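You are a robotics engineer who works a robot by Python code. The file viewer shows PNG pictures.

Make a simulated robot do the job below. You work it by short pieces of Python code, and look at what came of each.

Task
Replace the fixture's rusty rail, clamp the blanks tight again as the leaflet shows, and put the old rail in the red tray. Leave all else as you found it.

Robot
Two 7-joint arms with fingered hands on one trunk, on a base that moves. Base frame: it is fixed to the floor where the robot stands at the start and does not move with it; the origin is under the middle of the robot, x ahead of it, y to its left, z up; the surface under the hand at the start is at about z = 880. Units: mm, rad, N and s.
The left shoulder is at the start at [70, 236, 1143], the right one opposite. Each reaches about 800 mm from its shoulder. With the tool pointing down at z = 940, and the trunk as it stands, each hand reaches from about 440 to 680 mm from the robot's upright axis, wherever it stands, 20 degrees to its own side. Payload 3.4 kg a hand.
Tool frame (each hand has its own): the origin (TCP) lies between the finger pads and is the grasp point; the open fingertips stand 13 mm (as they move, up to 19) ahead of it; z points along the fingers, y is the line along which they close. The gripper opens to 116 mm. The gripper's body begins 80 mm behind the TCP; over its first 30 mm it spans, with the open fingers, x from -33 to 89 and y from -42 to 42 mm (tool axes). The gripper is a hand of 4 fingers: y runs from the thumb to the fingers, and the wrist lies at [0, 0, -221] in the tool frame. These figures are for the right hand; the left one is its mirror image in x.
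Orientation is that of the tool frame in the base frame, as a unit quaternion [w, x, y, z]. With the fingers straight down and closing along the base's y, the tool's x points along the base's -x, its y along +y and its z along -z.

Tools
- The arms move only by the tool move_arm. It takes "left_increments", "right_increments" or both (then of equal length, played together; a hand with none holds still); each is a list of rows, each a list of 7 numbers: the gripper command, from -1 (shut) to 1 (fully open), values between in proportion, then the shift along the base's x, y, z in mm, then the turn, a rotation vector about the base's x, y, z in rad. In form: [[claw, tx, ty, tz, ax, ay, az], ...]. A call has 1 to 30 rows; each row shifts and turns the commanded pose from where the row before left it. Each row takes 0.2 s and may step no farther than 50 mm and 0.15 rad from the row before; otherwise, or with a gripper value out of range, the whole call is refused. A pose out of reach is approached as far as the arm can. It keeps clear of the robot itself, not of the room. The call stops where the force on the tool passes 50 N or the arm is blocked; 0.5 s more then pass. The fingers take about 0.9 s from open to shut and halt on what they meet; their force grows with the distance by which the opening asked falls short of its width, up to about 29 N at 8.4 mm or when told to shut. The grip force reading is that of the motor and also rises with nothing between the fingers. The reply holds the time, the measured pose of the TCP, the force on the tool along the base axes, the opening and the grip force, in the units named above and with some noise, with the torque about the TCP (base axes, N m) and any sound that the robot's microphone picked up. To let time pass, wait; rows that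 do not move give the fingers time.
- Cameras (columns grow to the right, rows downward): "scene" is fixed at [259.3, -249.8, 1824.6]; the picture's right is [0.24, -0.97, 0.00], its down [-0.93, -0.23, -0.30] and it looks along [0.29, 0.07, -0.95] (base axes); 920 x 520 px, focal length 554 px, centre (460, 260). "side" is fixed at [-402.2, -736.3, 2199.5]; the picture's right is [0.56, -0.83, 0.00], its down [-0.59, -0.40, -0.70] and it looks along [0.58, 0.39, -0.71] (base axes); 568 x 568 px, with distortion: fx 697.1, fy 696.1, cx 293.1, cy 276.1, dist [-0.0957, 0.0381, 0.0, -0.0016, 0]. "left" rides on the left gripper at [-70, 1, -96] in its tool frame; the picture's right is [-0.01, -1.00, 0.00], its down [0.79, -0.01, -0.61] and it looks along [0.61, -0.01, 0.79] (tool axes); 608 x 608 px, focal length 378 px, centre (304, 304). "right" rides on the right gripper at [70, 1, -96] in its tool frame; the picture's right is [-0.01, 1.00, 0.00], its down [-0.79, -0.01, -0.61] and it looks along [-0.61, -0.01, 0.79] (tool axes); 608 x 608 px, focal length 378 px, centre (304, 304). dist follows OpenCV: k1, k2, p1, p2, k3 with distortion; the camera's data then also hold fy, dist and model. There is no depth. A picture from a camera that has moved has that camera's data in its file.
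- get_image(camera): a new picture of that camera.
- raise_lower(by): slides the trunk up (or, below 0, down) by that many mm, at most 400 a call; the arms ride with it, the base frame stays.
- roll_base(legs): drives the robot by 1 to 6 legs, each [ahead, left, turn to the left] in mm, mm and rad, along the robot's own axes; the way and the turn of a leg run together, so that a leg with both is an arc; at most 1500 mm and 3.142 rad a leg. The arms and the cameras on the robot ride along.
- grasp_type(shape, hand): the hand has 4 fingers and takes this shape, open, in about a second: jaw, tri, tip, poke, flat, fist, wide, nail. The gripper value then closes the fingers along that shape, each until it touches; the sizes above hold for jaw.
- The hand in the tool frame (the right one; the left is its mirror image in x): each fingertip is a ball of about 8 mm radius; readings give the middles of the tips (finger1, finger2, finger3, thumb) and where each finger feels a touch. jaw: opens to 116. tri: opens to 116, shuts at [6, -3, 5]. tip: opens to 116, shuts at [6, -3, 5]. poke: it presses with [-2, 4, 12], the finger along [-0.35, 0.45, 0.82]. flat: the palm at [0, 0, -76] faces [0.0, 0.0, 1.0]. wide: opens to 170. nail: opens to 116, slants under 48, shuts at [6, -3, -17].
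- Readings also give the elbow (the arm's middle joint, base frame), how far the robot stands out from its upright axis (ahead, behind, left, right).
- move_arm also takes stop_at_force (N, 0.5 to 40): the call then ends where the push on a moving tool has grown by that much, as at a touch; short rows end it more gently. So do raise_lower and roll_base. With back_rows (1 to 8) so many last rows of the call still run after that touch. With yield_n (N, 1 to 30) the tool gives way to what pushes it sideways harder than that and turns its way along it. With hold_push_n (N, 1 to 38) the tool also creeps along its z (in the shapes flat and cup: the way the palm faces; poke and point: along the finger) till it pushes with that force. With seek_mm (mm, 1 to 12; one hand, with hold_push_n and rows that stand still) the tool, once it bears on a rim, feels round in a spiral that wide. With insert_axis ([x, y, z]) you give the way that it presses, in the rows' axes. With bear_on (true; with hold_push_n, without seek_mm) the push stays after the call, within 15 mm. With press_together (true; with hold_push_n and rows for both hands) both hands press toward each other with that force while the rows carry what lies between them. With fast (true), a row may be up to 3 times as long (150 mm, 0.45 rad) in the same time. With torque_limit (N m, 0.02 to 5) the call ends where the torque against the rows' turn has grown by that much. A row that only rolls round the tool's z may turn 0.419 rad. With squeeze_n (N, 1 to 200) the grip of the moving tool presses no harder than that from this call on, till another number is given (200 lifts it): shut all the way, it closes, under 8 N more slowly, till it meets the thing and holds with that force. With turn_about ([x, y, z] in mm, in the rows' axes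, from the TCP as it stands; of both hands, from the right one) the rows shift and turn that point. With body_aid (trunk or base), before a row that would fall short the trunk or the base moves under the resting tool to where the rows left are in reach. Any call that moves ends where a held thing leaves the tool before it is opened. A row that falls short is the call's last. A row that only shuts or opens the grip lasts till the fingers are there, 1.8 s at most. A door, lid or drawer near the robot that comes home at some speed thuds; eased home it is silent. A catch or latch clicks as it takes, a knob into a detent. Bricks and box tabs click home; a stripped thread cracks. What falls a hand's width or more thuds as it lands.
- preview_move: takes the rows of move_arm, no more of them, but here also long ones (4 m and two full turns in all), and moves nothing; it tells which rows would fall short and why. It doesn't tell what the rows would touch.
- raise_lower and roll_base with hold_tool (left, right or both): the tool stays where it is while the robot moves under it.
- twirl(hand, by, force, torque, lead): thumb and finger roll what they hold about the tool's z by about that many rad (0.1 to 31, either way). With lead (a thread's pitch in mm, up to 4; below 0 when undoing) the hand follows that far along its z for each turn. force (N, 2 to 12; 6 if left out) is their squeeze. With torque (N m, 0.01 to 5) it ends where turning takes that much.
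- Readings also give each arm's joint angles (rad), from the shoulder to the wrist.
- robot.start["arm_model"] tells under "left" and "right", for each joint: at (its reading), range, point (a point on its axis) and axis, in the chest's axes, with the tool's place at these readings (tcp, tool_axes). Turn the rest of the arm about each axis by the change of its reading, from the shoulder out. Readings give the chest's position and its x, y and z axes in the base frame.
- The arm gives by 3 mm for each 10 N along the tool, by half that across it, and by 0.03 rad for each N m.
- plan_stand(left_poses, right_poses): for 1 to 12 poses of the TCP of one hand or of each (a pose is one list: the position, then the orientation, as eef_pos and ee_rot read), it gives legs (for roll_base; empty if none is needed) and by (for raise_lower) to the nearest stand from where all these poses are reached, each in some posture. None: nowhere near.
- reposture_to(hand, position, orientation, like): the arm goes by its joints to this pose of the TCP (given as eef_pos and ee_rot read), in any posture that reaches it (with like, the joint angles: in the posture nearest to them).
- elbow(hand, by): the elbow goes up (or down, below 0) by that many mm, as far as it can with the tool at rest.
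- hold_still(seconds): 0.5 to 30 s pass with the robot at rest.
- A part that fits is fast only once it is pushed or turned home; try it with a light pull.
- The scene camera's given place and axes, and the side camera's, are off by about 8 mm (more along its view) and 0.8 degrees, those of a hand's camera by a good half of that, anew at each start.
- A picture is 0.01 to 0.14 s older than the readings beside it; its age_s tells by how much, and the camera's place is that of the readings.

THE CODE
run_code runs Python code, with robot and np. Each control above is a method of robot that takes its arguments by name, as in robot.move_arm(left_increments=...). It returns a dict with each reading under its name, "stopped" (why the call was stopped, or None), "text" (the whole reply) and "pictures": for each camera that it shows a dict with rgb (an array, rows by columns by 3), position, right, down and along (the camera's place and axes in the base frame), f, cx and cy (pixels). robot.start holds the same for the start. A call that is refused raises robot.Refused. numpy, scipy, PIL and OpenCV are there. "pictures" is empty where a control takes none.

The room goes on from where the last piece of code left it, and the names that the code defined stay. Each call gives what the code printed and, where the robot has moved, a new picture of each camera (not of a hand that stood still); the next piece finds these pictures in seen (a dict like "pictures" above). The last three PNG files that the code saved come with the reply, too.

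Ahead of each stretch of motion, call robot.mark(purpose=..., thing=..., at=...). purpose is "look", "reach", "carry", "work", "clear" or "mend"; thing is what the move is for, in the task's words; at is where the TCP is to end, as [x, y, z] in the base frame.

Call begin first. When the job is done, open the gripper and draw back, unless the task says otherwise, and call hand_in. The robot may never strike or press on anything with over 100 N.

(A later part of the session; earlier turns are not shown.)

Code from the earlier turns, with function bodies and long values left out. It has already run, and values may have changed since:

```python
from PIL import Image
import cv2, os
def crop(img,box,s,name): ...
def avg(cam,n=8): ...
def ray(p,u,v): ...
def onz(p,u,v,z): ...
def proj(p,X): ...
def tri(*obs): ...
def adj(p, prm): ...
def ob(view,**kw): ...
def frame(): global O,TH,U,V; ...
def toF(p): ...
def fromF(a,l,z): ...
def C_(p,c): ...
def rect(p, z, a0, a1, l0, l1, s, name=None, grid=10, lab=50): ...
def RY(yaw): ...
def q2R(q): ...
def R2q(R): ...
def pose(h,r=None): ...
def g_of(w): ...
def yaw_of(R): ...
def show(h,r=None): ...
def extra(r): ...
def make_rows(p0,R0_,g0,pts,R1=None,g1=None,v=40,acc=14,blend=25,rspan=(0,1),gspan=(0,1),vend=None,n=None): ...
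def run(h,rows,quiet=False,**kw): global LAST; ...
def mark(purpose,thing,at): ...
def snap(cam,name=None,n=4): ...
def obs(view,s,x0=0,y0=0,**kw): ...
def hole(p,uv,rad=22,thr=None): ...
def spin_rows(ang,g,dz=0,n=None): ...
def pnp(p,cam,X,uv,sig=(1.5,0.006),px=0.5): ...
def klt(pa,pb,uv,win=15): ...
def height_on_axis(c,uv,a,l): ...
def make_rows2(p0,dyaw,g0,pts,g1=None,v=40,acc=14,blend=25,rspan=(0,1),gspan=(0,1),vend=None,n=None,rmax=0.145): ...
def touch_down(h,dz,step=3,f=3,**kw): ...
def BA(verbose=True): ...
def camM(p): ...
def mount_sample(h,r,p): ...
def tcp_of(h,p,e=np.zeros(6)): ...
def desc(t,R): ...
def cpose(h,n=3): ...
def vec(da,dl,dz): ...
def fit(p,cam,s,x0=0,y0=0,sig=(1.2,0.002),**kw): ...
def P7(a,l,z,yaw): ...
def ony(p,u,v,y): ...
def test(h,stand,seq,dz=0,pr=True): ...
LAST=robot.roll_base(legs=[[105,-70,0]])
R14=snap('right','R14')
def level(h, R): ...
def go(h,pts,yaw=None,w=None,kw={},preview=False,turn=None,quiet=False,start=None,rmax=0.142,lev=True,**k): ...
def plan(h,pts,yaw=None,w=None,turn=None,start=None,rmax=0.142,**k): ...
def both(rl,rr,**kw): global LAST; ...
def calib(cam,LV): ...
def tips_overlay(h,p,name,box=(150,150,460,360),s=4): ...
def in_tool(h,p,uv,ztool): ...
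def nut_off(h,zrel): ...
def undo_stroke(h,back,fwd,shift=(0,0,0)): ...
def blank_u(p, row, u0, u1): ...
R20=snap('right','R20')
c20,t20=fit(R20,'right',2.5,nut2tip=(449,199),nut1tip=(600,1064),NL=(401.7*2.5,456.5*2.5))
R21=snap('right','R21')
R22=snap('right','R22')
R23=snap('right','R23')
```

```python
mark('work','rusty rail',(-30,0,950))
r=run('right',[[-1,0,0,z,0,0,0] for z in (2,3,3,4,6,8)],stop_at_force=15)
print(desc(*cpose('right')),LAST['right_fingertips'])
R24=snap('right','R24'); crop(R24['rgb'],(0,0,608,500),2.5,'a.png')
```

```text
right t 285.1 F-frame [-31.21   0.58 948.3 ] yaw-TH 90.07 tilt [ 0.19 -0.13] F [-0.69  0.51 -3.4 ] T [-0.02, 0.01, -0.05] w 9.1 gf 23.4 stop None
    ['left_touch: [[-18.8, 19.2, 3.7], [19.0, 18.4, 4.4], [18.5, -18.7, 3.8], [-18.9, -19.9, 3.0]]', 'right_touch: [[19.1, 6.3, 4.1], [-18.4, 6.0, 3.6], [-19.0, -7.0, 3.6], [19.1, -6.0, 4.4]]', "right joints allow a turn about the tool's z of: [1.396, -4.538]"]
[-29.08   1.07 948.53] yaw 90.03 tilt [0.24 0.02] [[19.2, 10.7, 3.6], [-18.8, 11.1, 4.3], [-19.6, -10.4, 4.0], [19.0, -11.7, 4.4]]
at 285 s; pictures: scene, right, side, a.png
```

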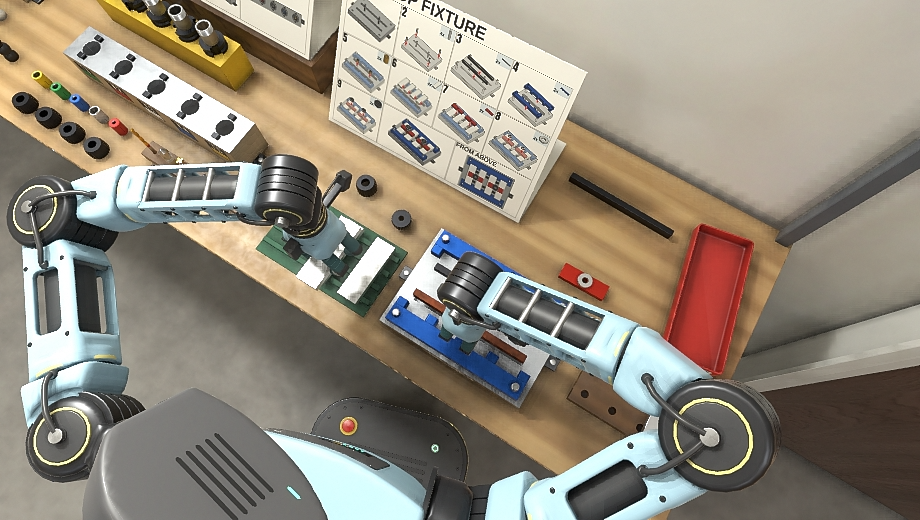

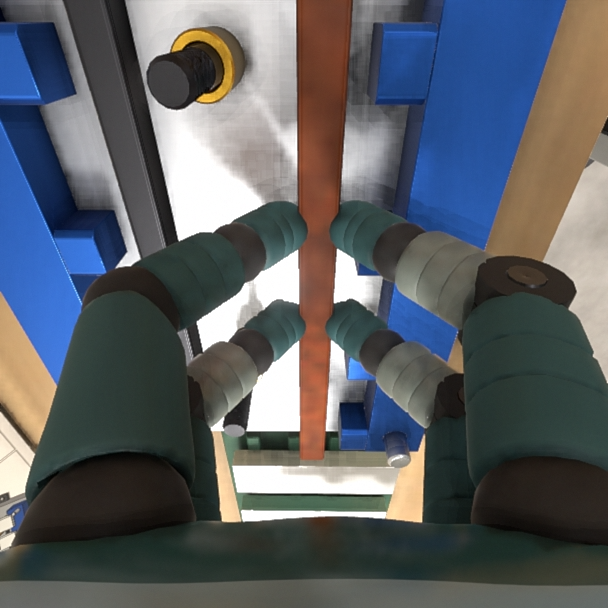

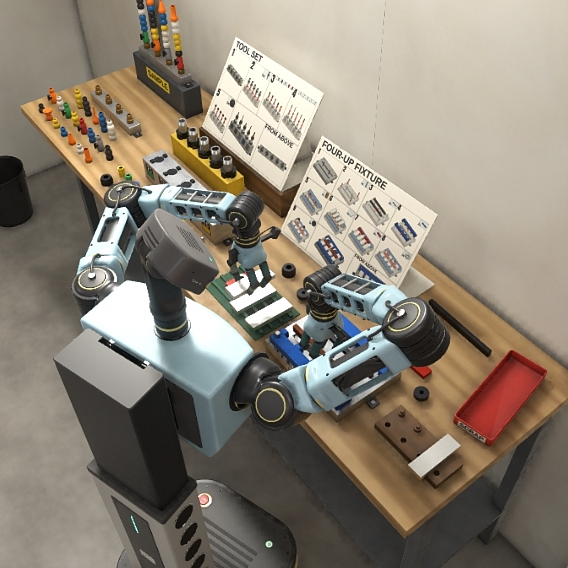

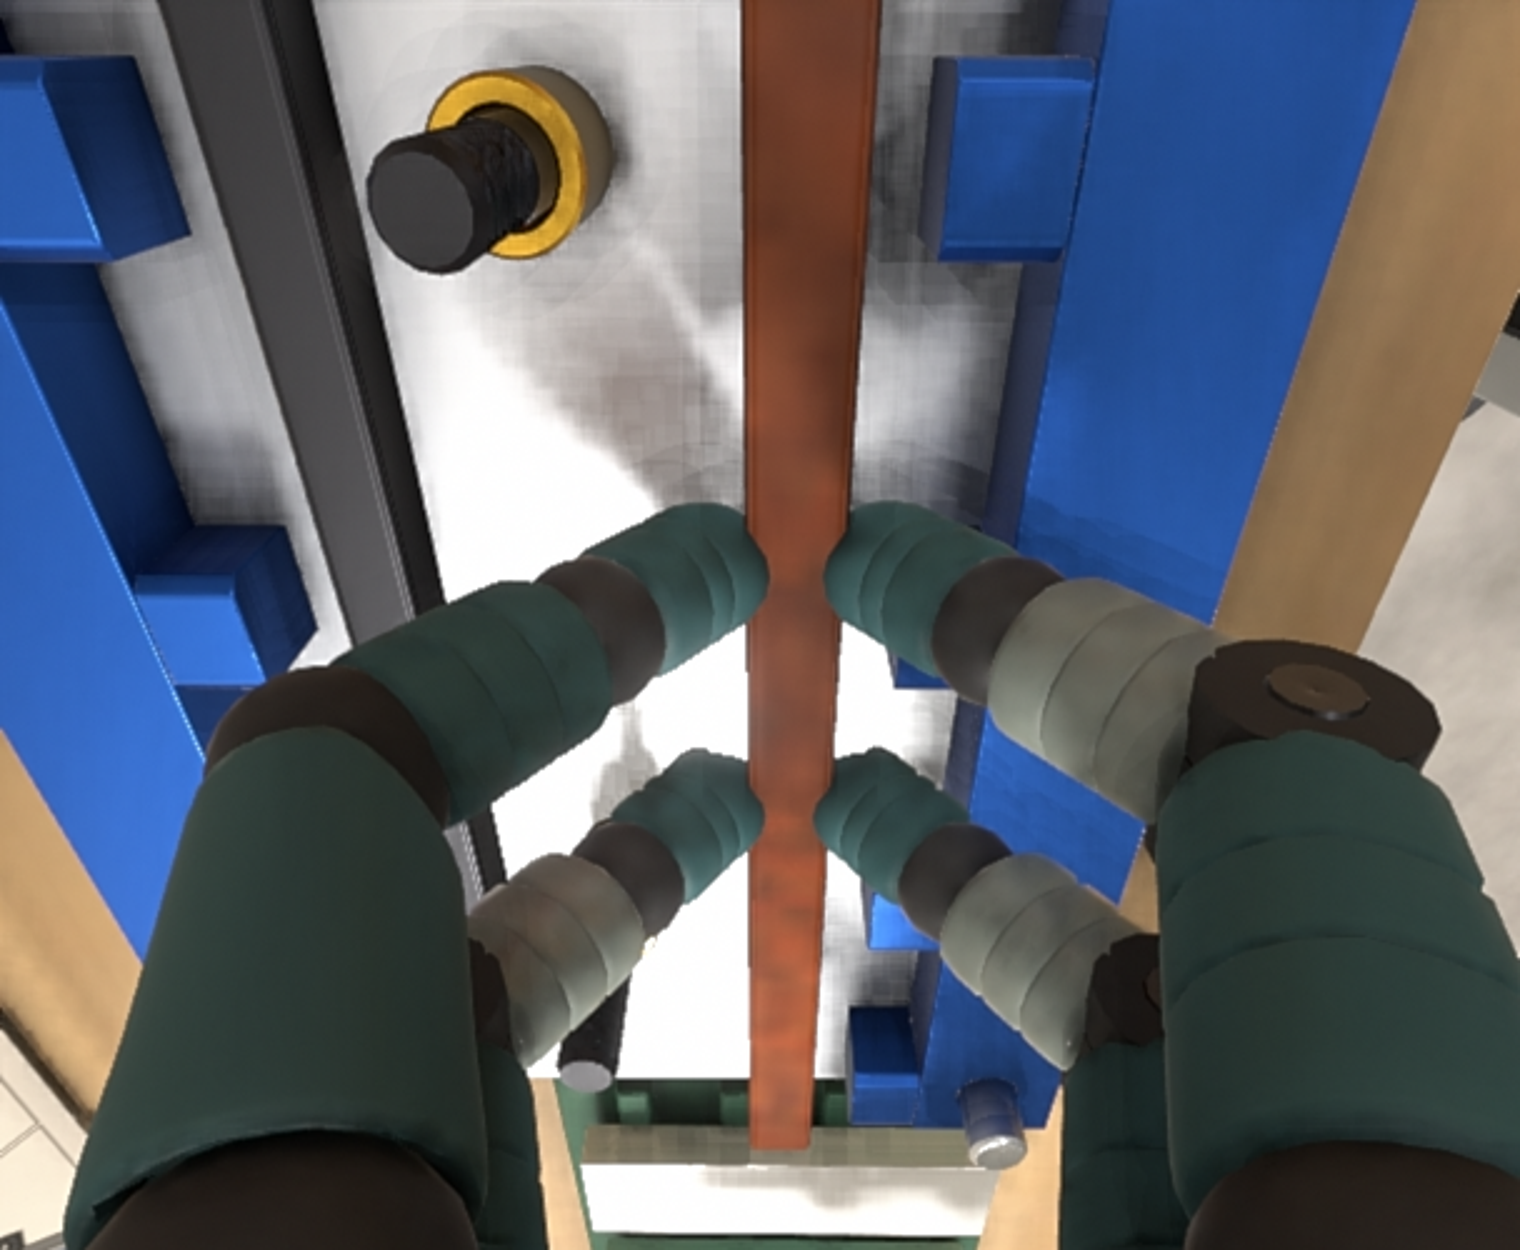

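```python
S2=snap('scene',n=8); D2=snap('side',n=8); s=C_(S2,'scene'); d=C_(D2,'side')
crop(S2['rgb'],(550,160,780,390),5,'a.png'); crop(D2['rgb'],(410,285,560,455),6.5,'b.png')
```

```text
at 285 s; pictures: a.png, b.png
```

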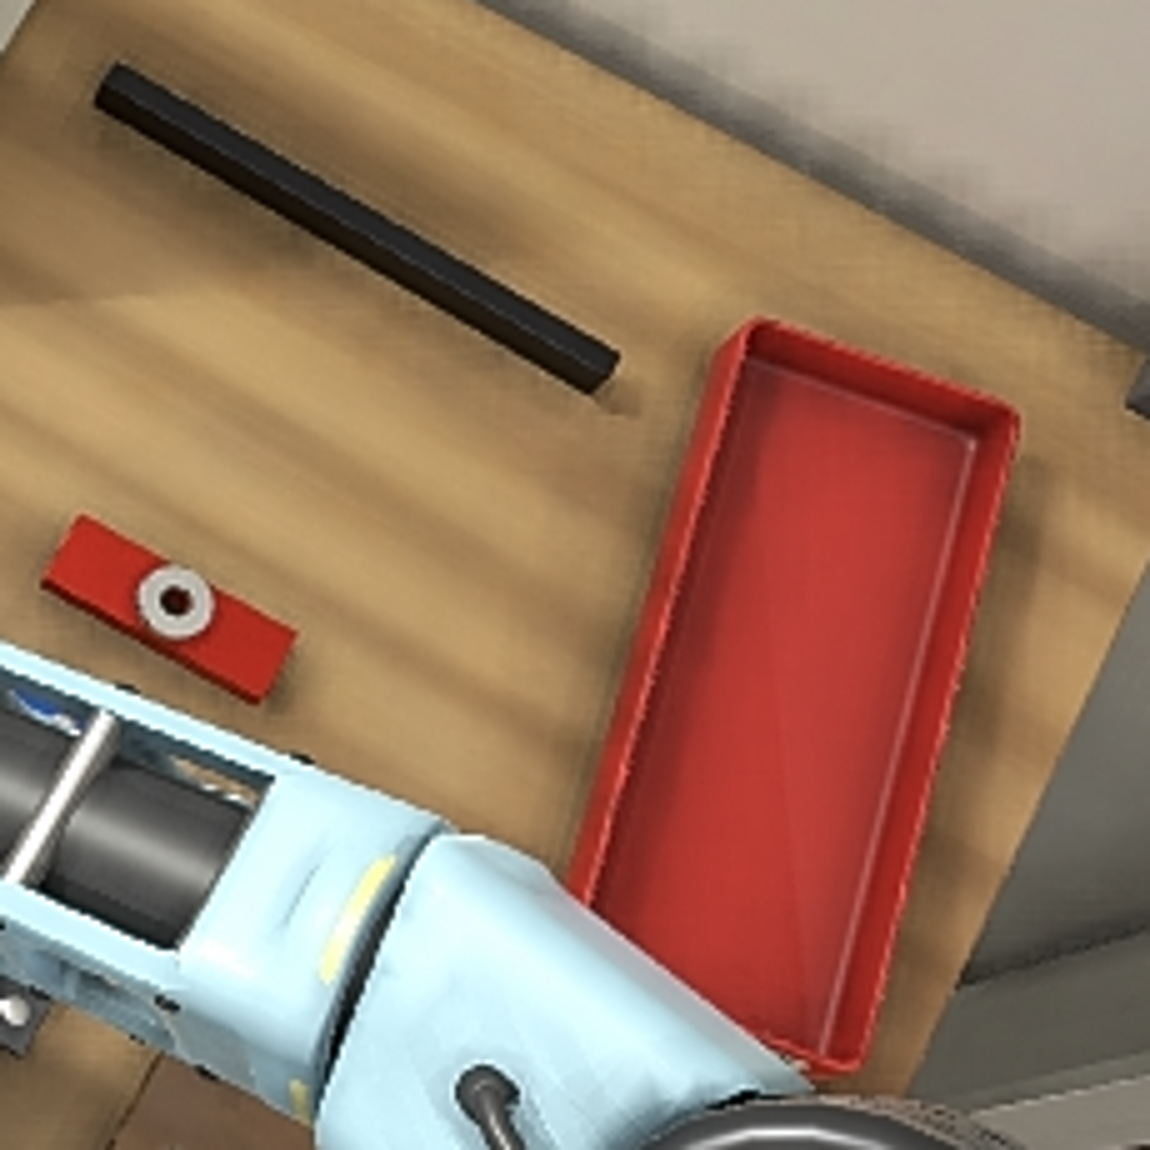

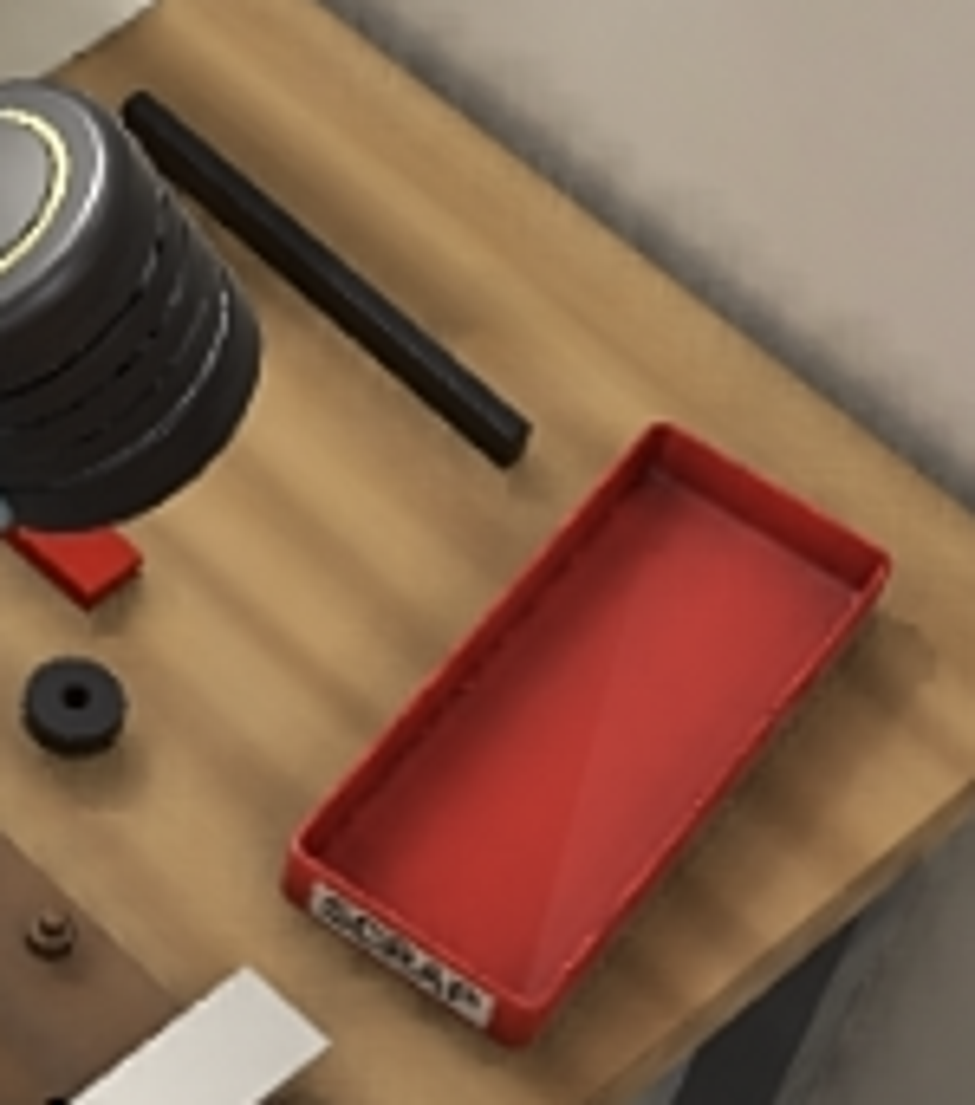

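```python
sA=lambda u,v:(s,550+u/5,160+v/5); dB=lambda u,v:(d,410+u/6.5,285+v/6.5)
for nm,A,B in (('rimFL',(754,318),(657,421)),('rimFR',(1021,411),(893,563)),('rimNR',(860,1074),(538,1010)),('floorFR',(974,441),(858,596)),('railRtop',(614,362),(523,434)),('railLtop',(112,70),(135,96))):
    X,e=tri(sA(*A),dB(*B)); print(nm,toF(X),e)
print([toF(onz(*dB(u,v),907)) for u,v in ((657,421),(893,563),(538,1010),(291,848))])
print([toF(onz(*sA(u,v),z)) for u,v,z in ((117,61,893),(621,355,893),(94,102,877),(592,394,877))])
c=C_(R14,'right'); print([toF(onz(c,u,v,z)) for u,v,z in ((187,455.5,877),(382,458,877),(184,476,893),(382.5,479,893))])
```

```text
rimFL [ 346.05 -249.95  909.79] [1.0, 1.0]
rimFR [ 364.97 -344.74  907.16] [0.9, 0.9]
rimNR [ 122.32 -388.69  909.6 ] [0.4, 0.4]
floorFR [ 357.15 -340.36  888.88] [0.4, 0.4]
railRtop [ 313.15 -217.23  895.01] [0.5, 0.5]
railLtop [319.34  -9.61 897.02] [0.5, 0.5]
[array([ 347.04, -248.78,  907.  ]), array([ 363.95, -344.62,  907.  ]), array([ 124.4 , -388.06,  907.  ]), array([ 106.25, -293.3 ,  907.  ])]
[array([326.42,  -9.29, 893.  ]), array([ 318.61, -218.72,  893.  ]), array([315.62,  -8.83, 877.  ]), array([ 307.97, -218.59,  877.  ])]
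[array([ 310.93, -219.13,  877.  ]), array([318.02,  -6.51, 877.  ]), array([ 324.02, -221.02,  893.  ]), array([332.62,  -6.84, 893.  ])]
at 285 s; pictures: none, as the robot has not moved
```

```python
sh=np.array([75,0,0.]); da,dl=sh@V,sh@U
mark('carry','rusty rail',(235,-318.5,904))
pts=[(-30.5,0.5,1005),(235-da,-318.5-dl,975)]
rows=go('right',pts,yaw=np.radians(10.3),rspan=(0.15,1),blend=28,v=35,acc=10,preview=True)
go('right',pts,yaw=np.radians(10.3),rspan=(0.15,1),blend=28,v=35,acc=10)
LAST=robot.roll_base(legs=[[75,0,0]]); show('right'); show('left'); print(LAST['robot x, y, heading'],extra(LAST))
R25=snap('right','R25'); S3=snap('scene',n=6)
c=C_(R25,'right'); im=cv2.resize(R25['rgb'],None,fx=2.4,fy=2.4,interpolation=cv2.INTER_CUBIC)
q=[proj(c,fromF(a,l,907.5))*2.4 for a,l in ((346.5,-249),(364.5,-344.6),(123.5,-388.3),(106,-293.3))]
cv2.polylines(im,[np.int32(q)],True,(0,255,0),1); Image.fromarray(im).save('a.png'); print(desc(*cpose('right')))
```

```text
16 every row is in reach
right fingertips at the last pose, as now bent (base frame): [[508.0, -595.0, 971.0], [546.0, -600.0, 971.0], [543.0, -622.0, 972.0], [505.0, -617.0, 972.0]]
right t 289.7 F-frame [ 163.88 -343.92  975.7 ] yaw-TH 10.41 tilt [-0.3 -0.2] F [ 0.16  0.16 -3.3 ] T [-0.05, 0.01, -0.03] w 9.7 gf 23.9 stop None
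    ['left_touch: [[-18.2, 18.1, 4.0], [18.4, 19.0, 3.8], [19.2, -19.3, 3.9], [-18.3, -19.4, 3.8]]', 'right_touch: [[19.2, 5.9, 3.8], [-18.9, 6.5, 4.6], [-19.2, -6.1, 3.4], [18.7, -6.2, 3.8]]', "right joints allow a turn about the tool's z of: [1.222, -4.538]"]
   by camera: [ 164.28 -345.    976.08] yaw 10.14 tilt [-0.06 -0.24]
right t 291.5 F-frame [ 235.67 -320.2   975.8 ] yaw-TH 10.41 tilt [-0.19 -0.17] F [ 0.56 -1.08 -4.4 ] T [0.0, 0.03, -0.01] w 9.7 gf 23.9 stop None
left t 291.5 F-frame [  13.25  266.79 1001.6 ] yaw-TH 0.15 tilt [0.19 0.26] F [ 0.32  0.31 -1.1 ] T [-0.01, 0.02, 0.01] w 34.3 gf 23.9 stop None
[181.2, -67.3, 0.0] ['left_touch: [[-19.1, 18.2, 4.0], [18.2, 18.2, 4.5], [18.0, -19.5, 3.8], [-17.9, -19.8, 4.0]]', 'right_touch: [[19.3, 5.8, 4.4], [-18.6, 5.4, 3.2], [-18.9, -5.5, 4.5], [18.0, -5.7, 2.6]]']
[ 235.6  -321.01  977.39] yaw 10.20 tilt [-0.17 -0.06]
at 291 s; pictures: scene, right, left, side, a.png
```

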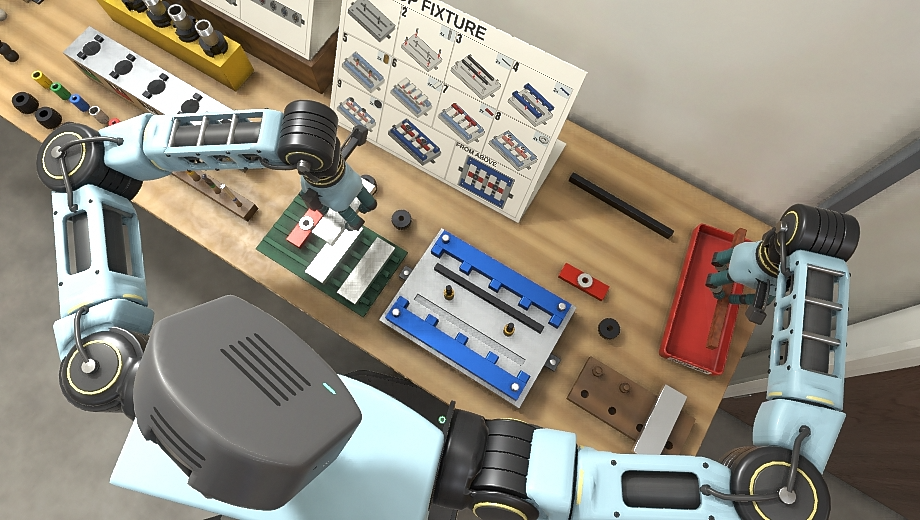

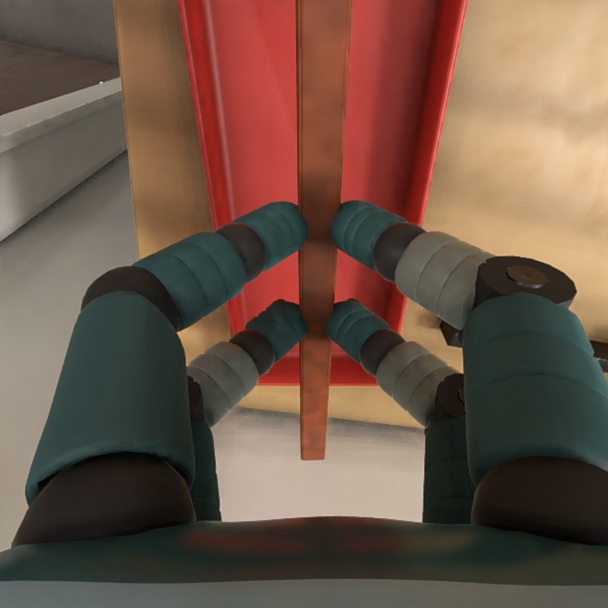

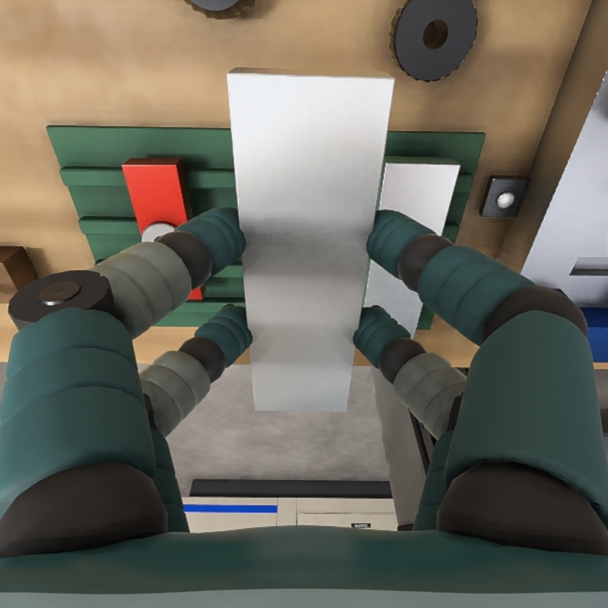

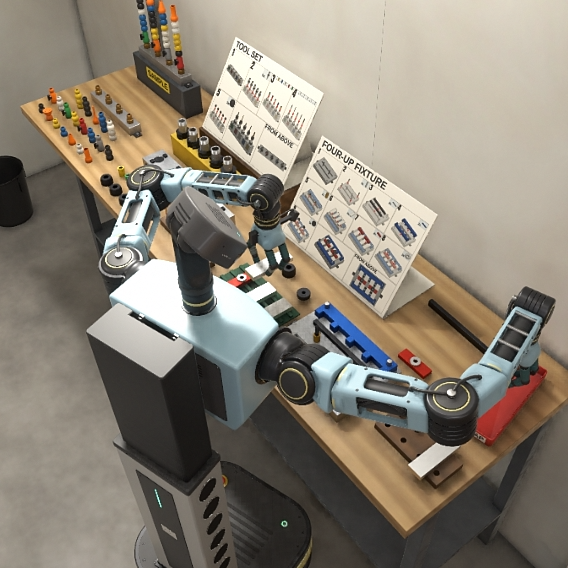

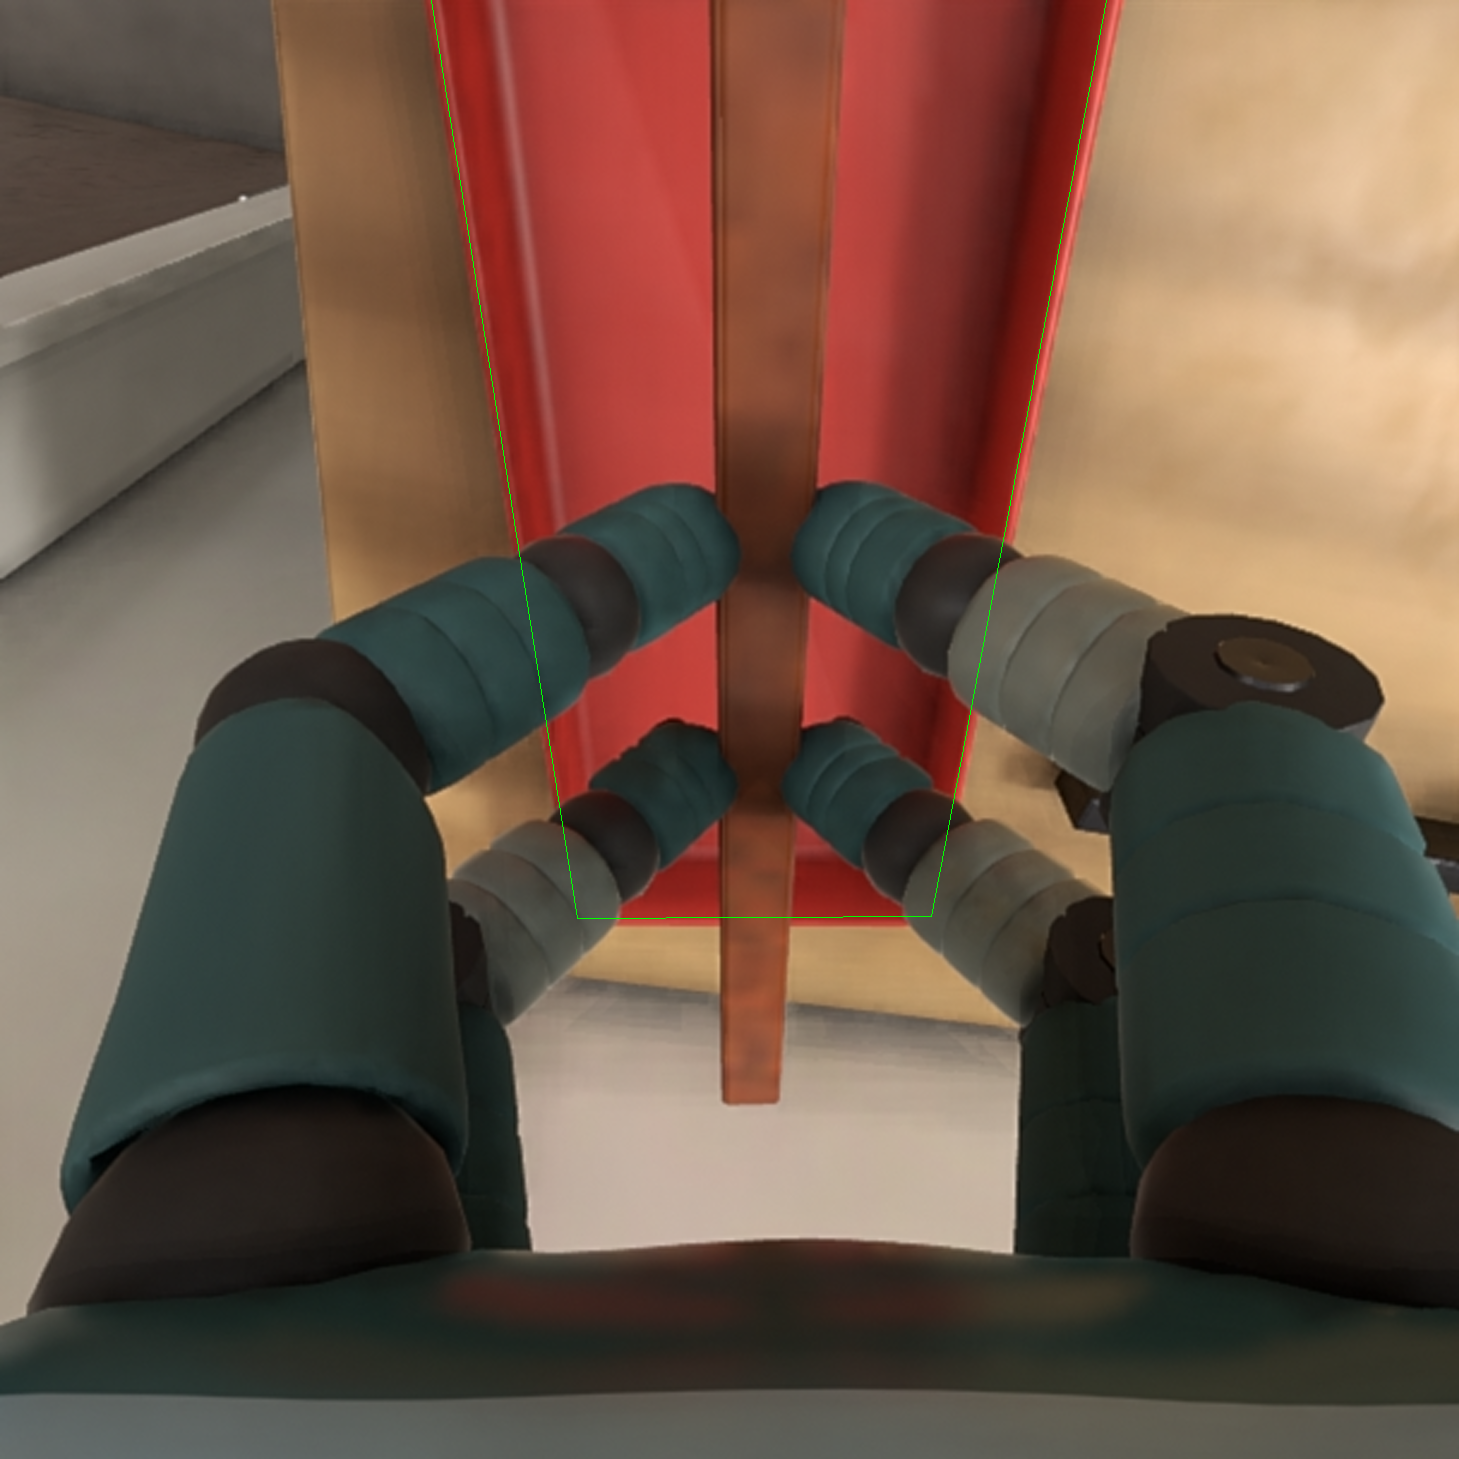

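```python
go('right',[(236,-319,914)],v=20,acc=10,vend=6)
touch_down('right',16,step=2.5,f=4.5)
print(desc(*cpose('right')))
```

```text
right t 293.1 F-frame [ 236.68 -318.82  911.4 ] yaw-TH 10.29 tilt [-0.3 -0.2] F [-0.63  0.32 -4.1 ] T [-0.04, 0.02, -0.02] w 9.7 gf 24.0 stop None
    ['left_touch: [[-17.5, 19.0, 3.9], [18.8, 18.7, 4.3], [19.1, -18.6, 4.3], [-17.6, -19.9, 3.3]]', 'right_touch: [[18.8, 6.2, 4.8], [-19.3, 5.9, 3.9], [-18.9, -6.2, 3.9], [19.5, -5.4, 2.5]]', "right joints allow a turn about the tool's z of: [1.222, -4.712]"]
   by camera: [ 236.24 -320.07  912.8 ] yaw 10.27 tilt [-0.14 -0.17]
right t 294.9 F-frame [ 236.81 -318.25  904.9 ] yaw-TH 10.41 tilt [-0.19 -0.17] F [-1.96 -0.12 -2.4 ] T [0.04, -0.05, -0.02] w 9.7 gf 24.3 stop stopped in row 6 (right hand): the force on the tool changed by as much as was asked; the commanded pose now lies on the row's line, as far along as the tool got
    ['left_touch: [[-17.7, 17.5, 4.3], [18.9, 18.2, 4.6], [19.0, -18.1, 4.0], [-18.3, -20.4, 4.6]]', 'right_touch: [[18.6, 6.4, 3.9], [-18.8, 5.8, 4.9], [-19.2, -5.6, 3.3], [19.4, -5.6, 2.7]]', "right joints allow a turn about the tool's z of: [1.396, -4.712]", "stopped in row 6 (right hand): the force on the tool changed by as much as was asked; the commanded pose now lies on the row's line, as far along as the tool got"]
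[ 236.92 -319.36  904.47] yaw 10.21 tilt [-0.08 -0.19]
at 295 s; pictures: scene, right, side
```

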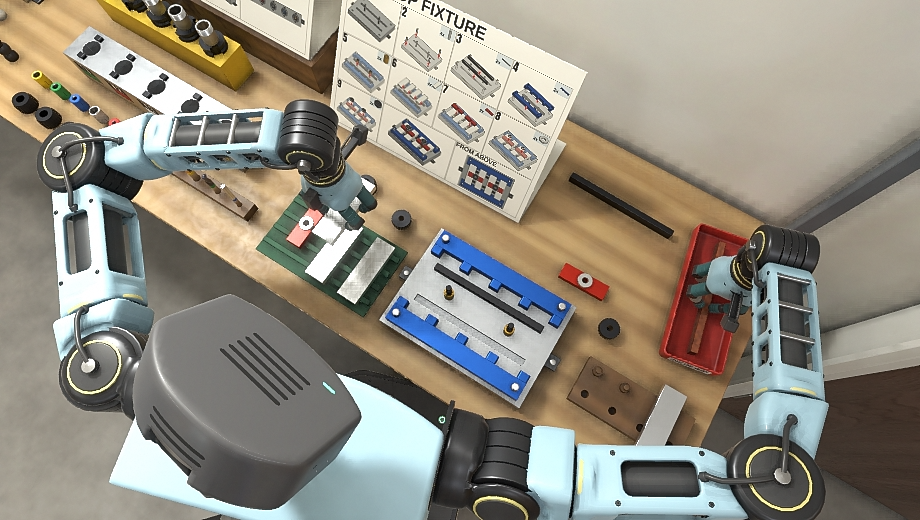

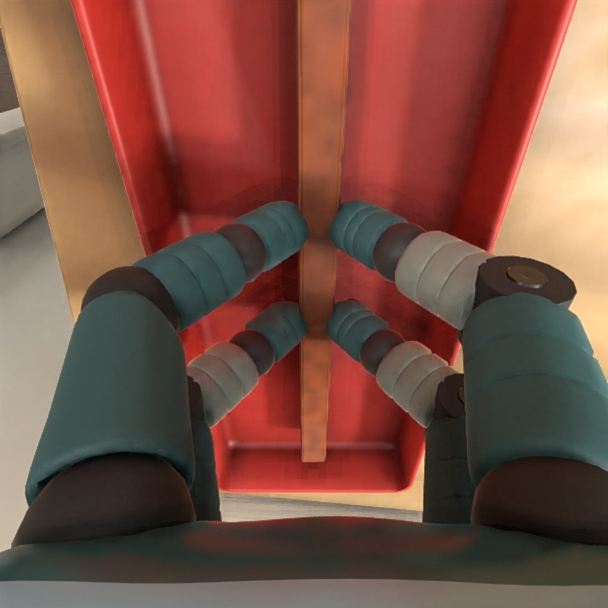

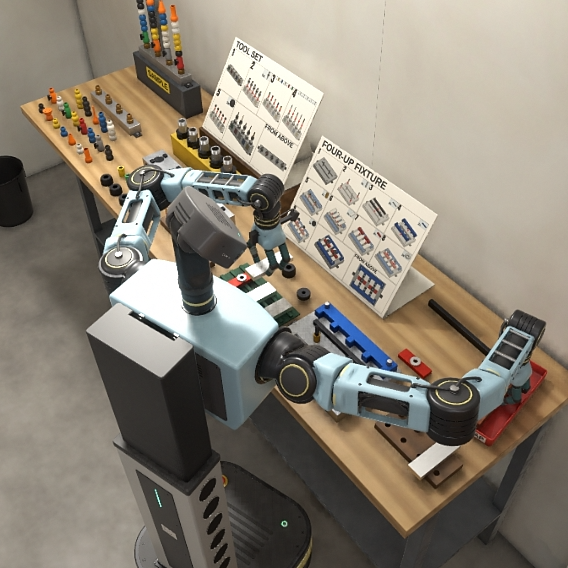

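```python
mark('clear','rusty rail',(236,-319,960))
run('right',[[-1,0,0,-0.6,0,0,0],[g_of(22),0,0,0,0,0,0]],quiet=True)
mark('reach','new rail',(317,-113.5,902))
pts=[(236.5,-319,975),(317,-113.5,975),(317,-113.5,930)]
go('right',pts,yaw=np.radians(88),w=26,rspan=(0.15,0.9),blend=[25,30],gspan=(0.2,0.6),preview=True)
go('right',pts,yaw=np.radians(88),w=26,rspan=(0.15,0.9),blend=[25,30],gspan=(0.2,0.6))
R26=snap('right','R26'); im=(255*(R26['rgb']/255.)**0.7).astype(np.uint8); crop(im,(0,0,608,500),2.5,'a.png'); print(LAST['right_joint angles'])
S4=snap('scene',n=8); rect(C_(S4,'scene'),908,-100,100,-140,140,5,'b.png',grid=0);
```

```text
18 every row is in reach
right fingertips at the last pose, as now bent (base frame): [[721.0, -450.0, 926.0], [734.0, -414.0, 925.0], [770.0, -427.0, 926.0], [756.0, -463.0, 925.0]]
right t 300.4 F-frame [ 316.98 -111.98  929.2 ] yaw-TH 87.84 tilt [0.07 0.09] F [-0.16  0.16 -0.2 ] T [0.0, 0.01, -0.02] w 25.3 gf 0.0 stop None
    ['left_touch: [[-18.7, 17.6, 4.0], [19.1, 19.1, 3.8], [18.9, -19.1, 4.1], [-18.6, -20.0, 4.6]]', "right joints allow a turn about the tool's z of: [2.443, -3.491]"]
   by camera: [ 316.6  -112.75  928.98] yaw 87.94 tilt [-0.01  0.23]
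[-1.079, 2.389, 0.726, 1.213, -1.044, 1.267, 0.578]
at 300 s; pictures: scene, right, side, a.png, b.png
```

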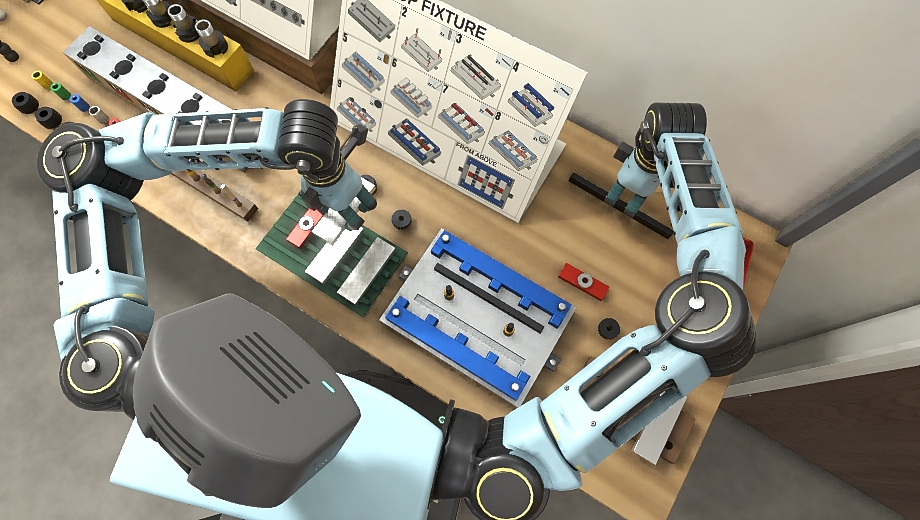

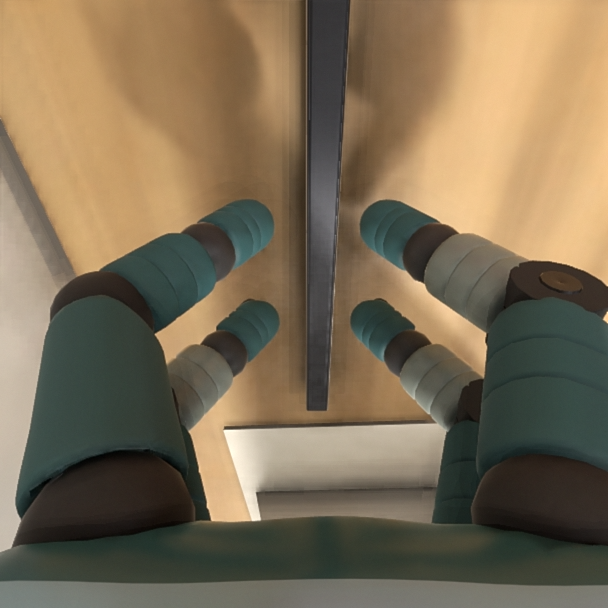

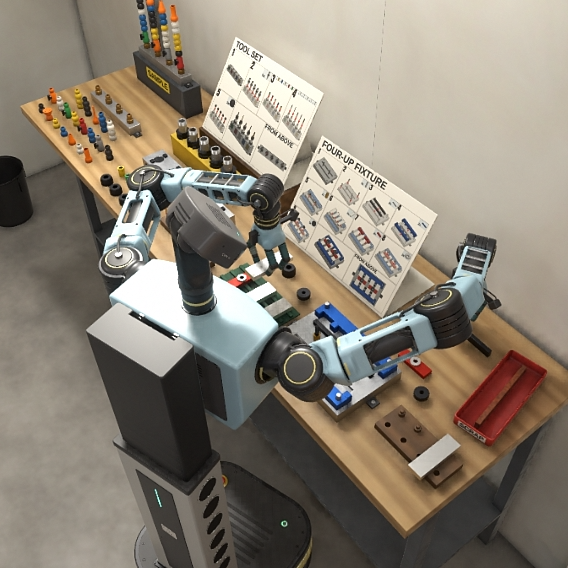

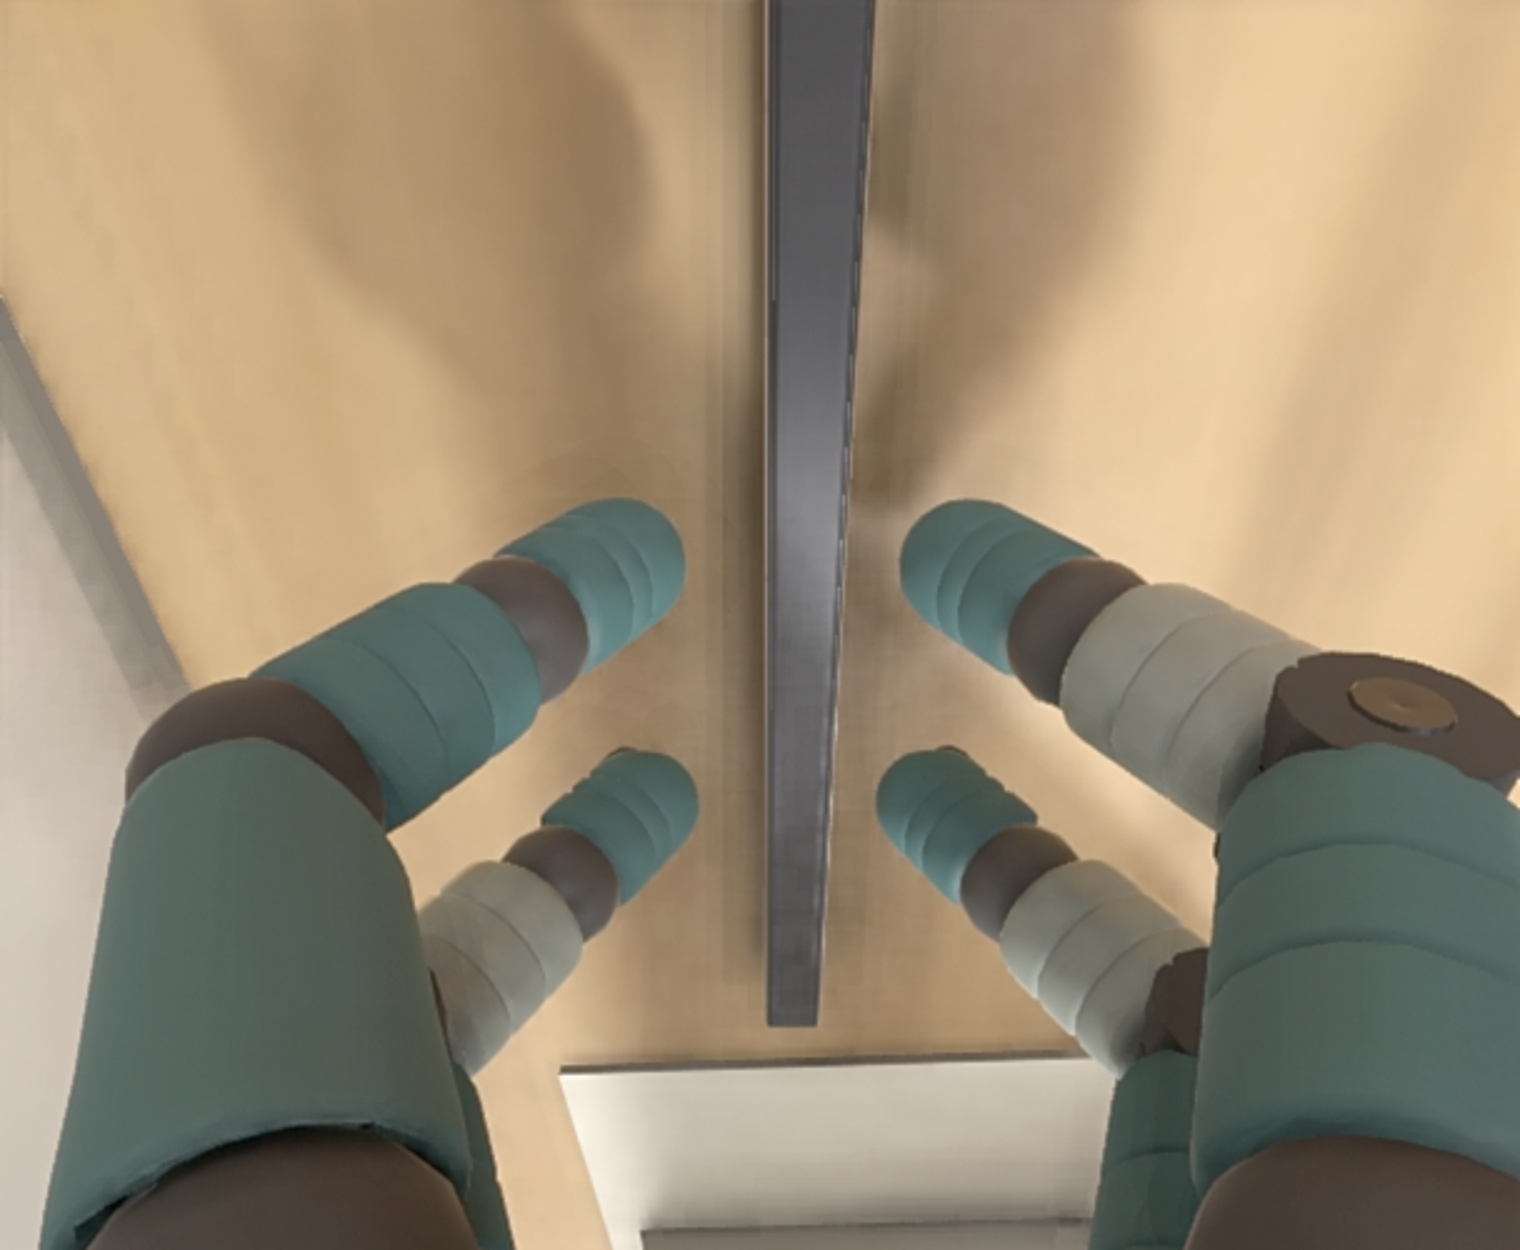

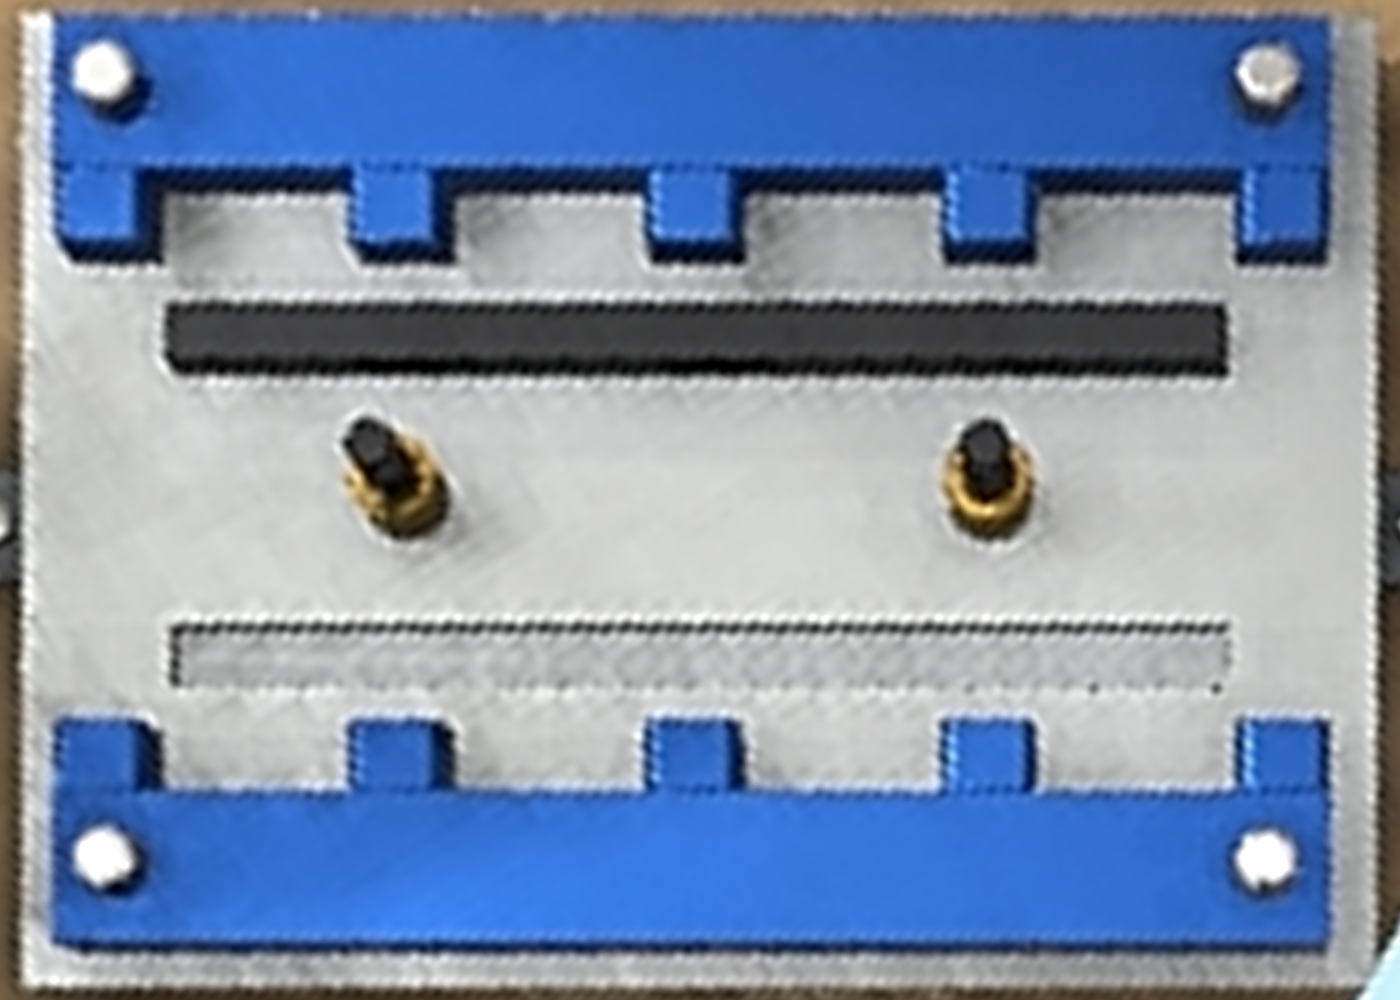

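```python
def edge_u(p,row,u,half=7,ch=None):
    g=p['rgb'][row-3:row+4].astype(float).mean(0); g=g.mean(1) if ch is None else ch(g)
    d=np.abs(np.diff(g)); i=u-half+np.argmax(d[u-half:u+half]); w=d[i-2:i+3]; return float((np.arange(i-2,i+3)*w).sum()/w.sum()+1)
def rail_line(p,zt,guess):
    out=[]
    for row,u0,u1 in guess:
        a=in_tool('right',p,(edge_u(p,row,u0),row+.5),zt); b=in_tool('right',p,(edge_u(p,row,u1),row+.5),zt)
        out.append(((a[0]+b[0])/2,(a[1]+b[1])/2,b[1]-a[1]))
    out=np.array(out); k=np.polyfit(out[:,0],out[:,1],1); return dict(y0=round(k[1],2),ang=round(np.degrees(k[0]),3),width=out[:,2].round(2))
g1=[(8,306,349),(80,306,345),(160,306,341),(290,306,333),(390,307,328)]
g2=[(8,297,352),(80,298,347),(160,298,342),(270,299,335),(370,300,329),(440,300,325)]
print('R20',rail_line(R20,34.7,g1),in_tool('right',R20,(789/2.5,1030/2.5),34.7))
print('R26',rail_line(R26,35.2,g1),in_tool('right',R26,(792/2.5,1026/2.5),35.2))
print('R23',rail_line(R23,8,g2),in_tool('right',R23,(781/2.5,1149/2.5),8))
print('R25',rail_line(R25,8,g2))
```

```text
R20 {'y0': np.float64(2.67), 'ang': np.float64(0.204), 'width': array([12.4 , 12.28, 12.42, 12.1 , 12.29])} [-107.31    2.45   34.7 ]
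R26 {'y0': np.float64(3.2), 'ang': np.float64(0.007), 'width': array([11.9 , 11.91, 11.81, 11.81, 11.12])} [-106.54    3.12   35.2 ]
R23 {'y0': np.float64(0.58), 'ang': np.float64(0.229), 'width': array([12.21, 12.23, 12.18, 12.26, 12.16, 11.94])} [-110.5     0.25    8.  ]
R25 {'y0': np.float64(0.71), 'ang': np.float64(0.132), 'width': array([12.18, 12.06, 12.17, 12.01, 11.57, 12.07])}
at 300 s; pictures: none, as the robot has not moved
```

```python
t,R=cpose('right'); a,l,z=toF(t)
go('right',[(a-2.7,l-0.7,z-12),(a-2.7,l-0.7,901.6)],start=(t,R),w=20,v=8,acc=6,vend=3,blend=3,lev=False)
R27=snap('right','R27'); print(rail_line(R27,8,[(8,298,352),(80,298,347),(160,298,342),(270,299,335),(370,300,329)]))
crop((255*(R27['rgb']/255.)**0.7).astype(np.uint8),(150,0,460,500),2.5,'a.png')
```

```text
right t 302.3 F-frame [ 315.49 -113.52  902.9 ] yaw-TH 87.84 tilt [0.07 0.09] F [-0.28  0.54 -0.1 ] T [-0.03, -0.03, 0.01] w 19.6 gf 0.1 stop None
    ['left_touch: [[-19.2, 18.2, 3.8], [19.9, 18.0, 4.8], [18.8, -18.9, 3.9], [-19.1, -20.6, 4.3]]', "right joints allow a turn about the tool's z of: [2.443, -3.491]"]
   by camera: [ 315.02 -114.12  902.65] yaw 87.79 tilt [0.  0.2]
{'y0': np.float64(0.48), 'ang': np.float64(0.017), 'width': array([12.03, 11.93, 11.72, 12.15, 11.86])}
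at 302 s; pictures: scene, right, side, a.png
```

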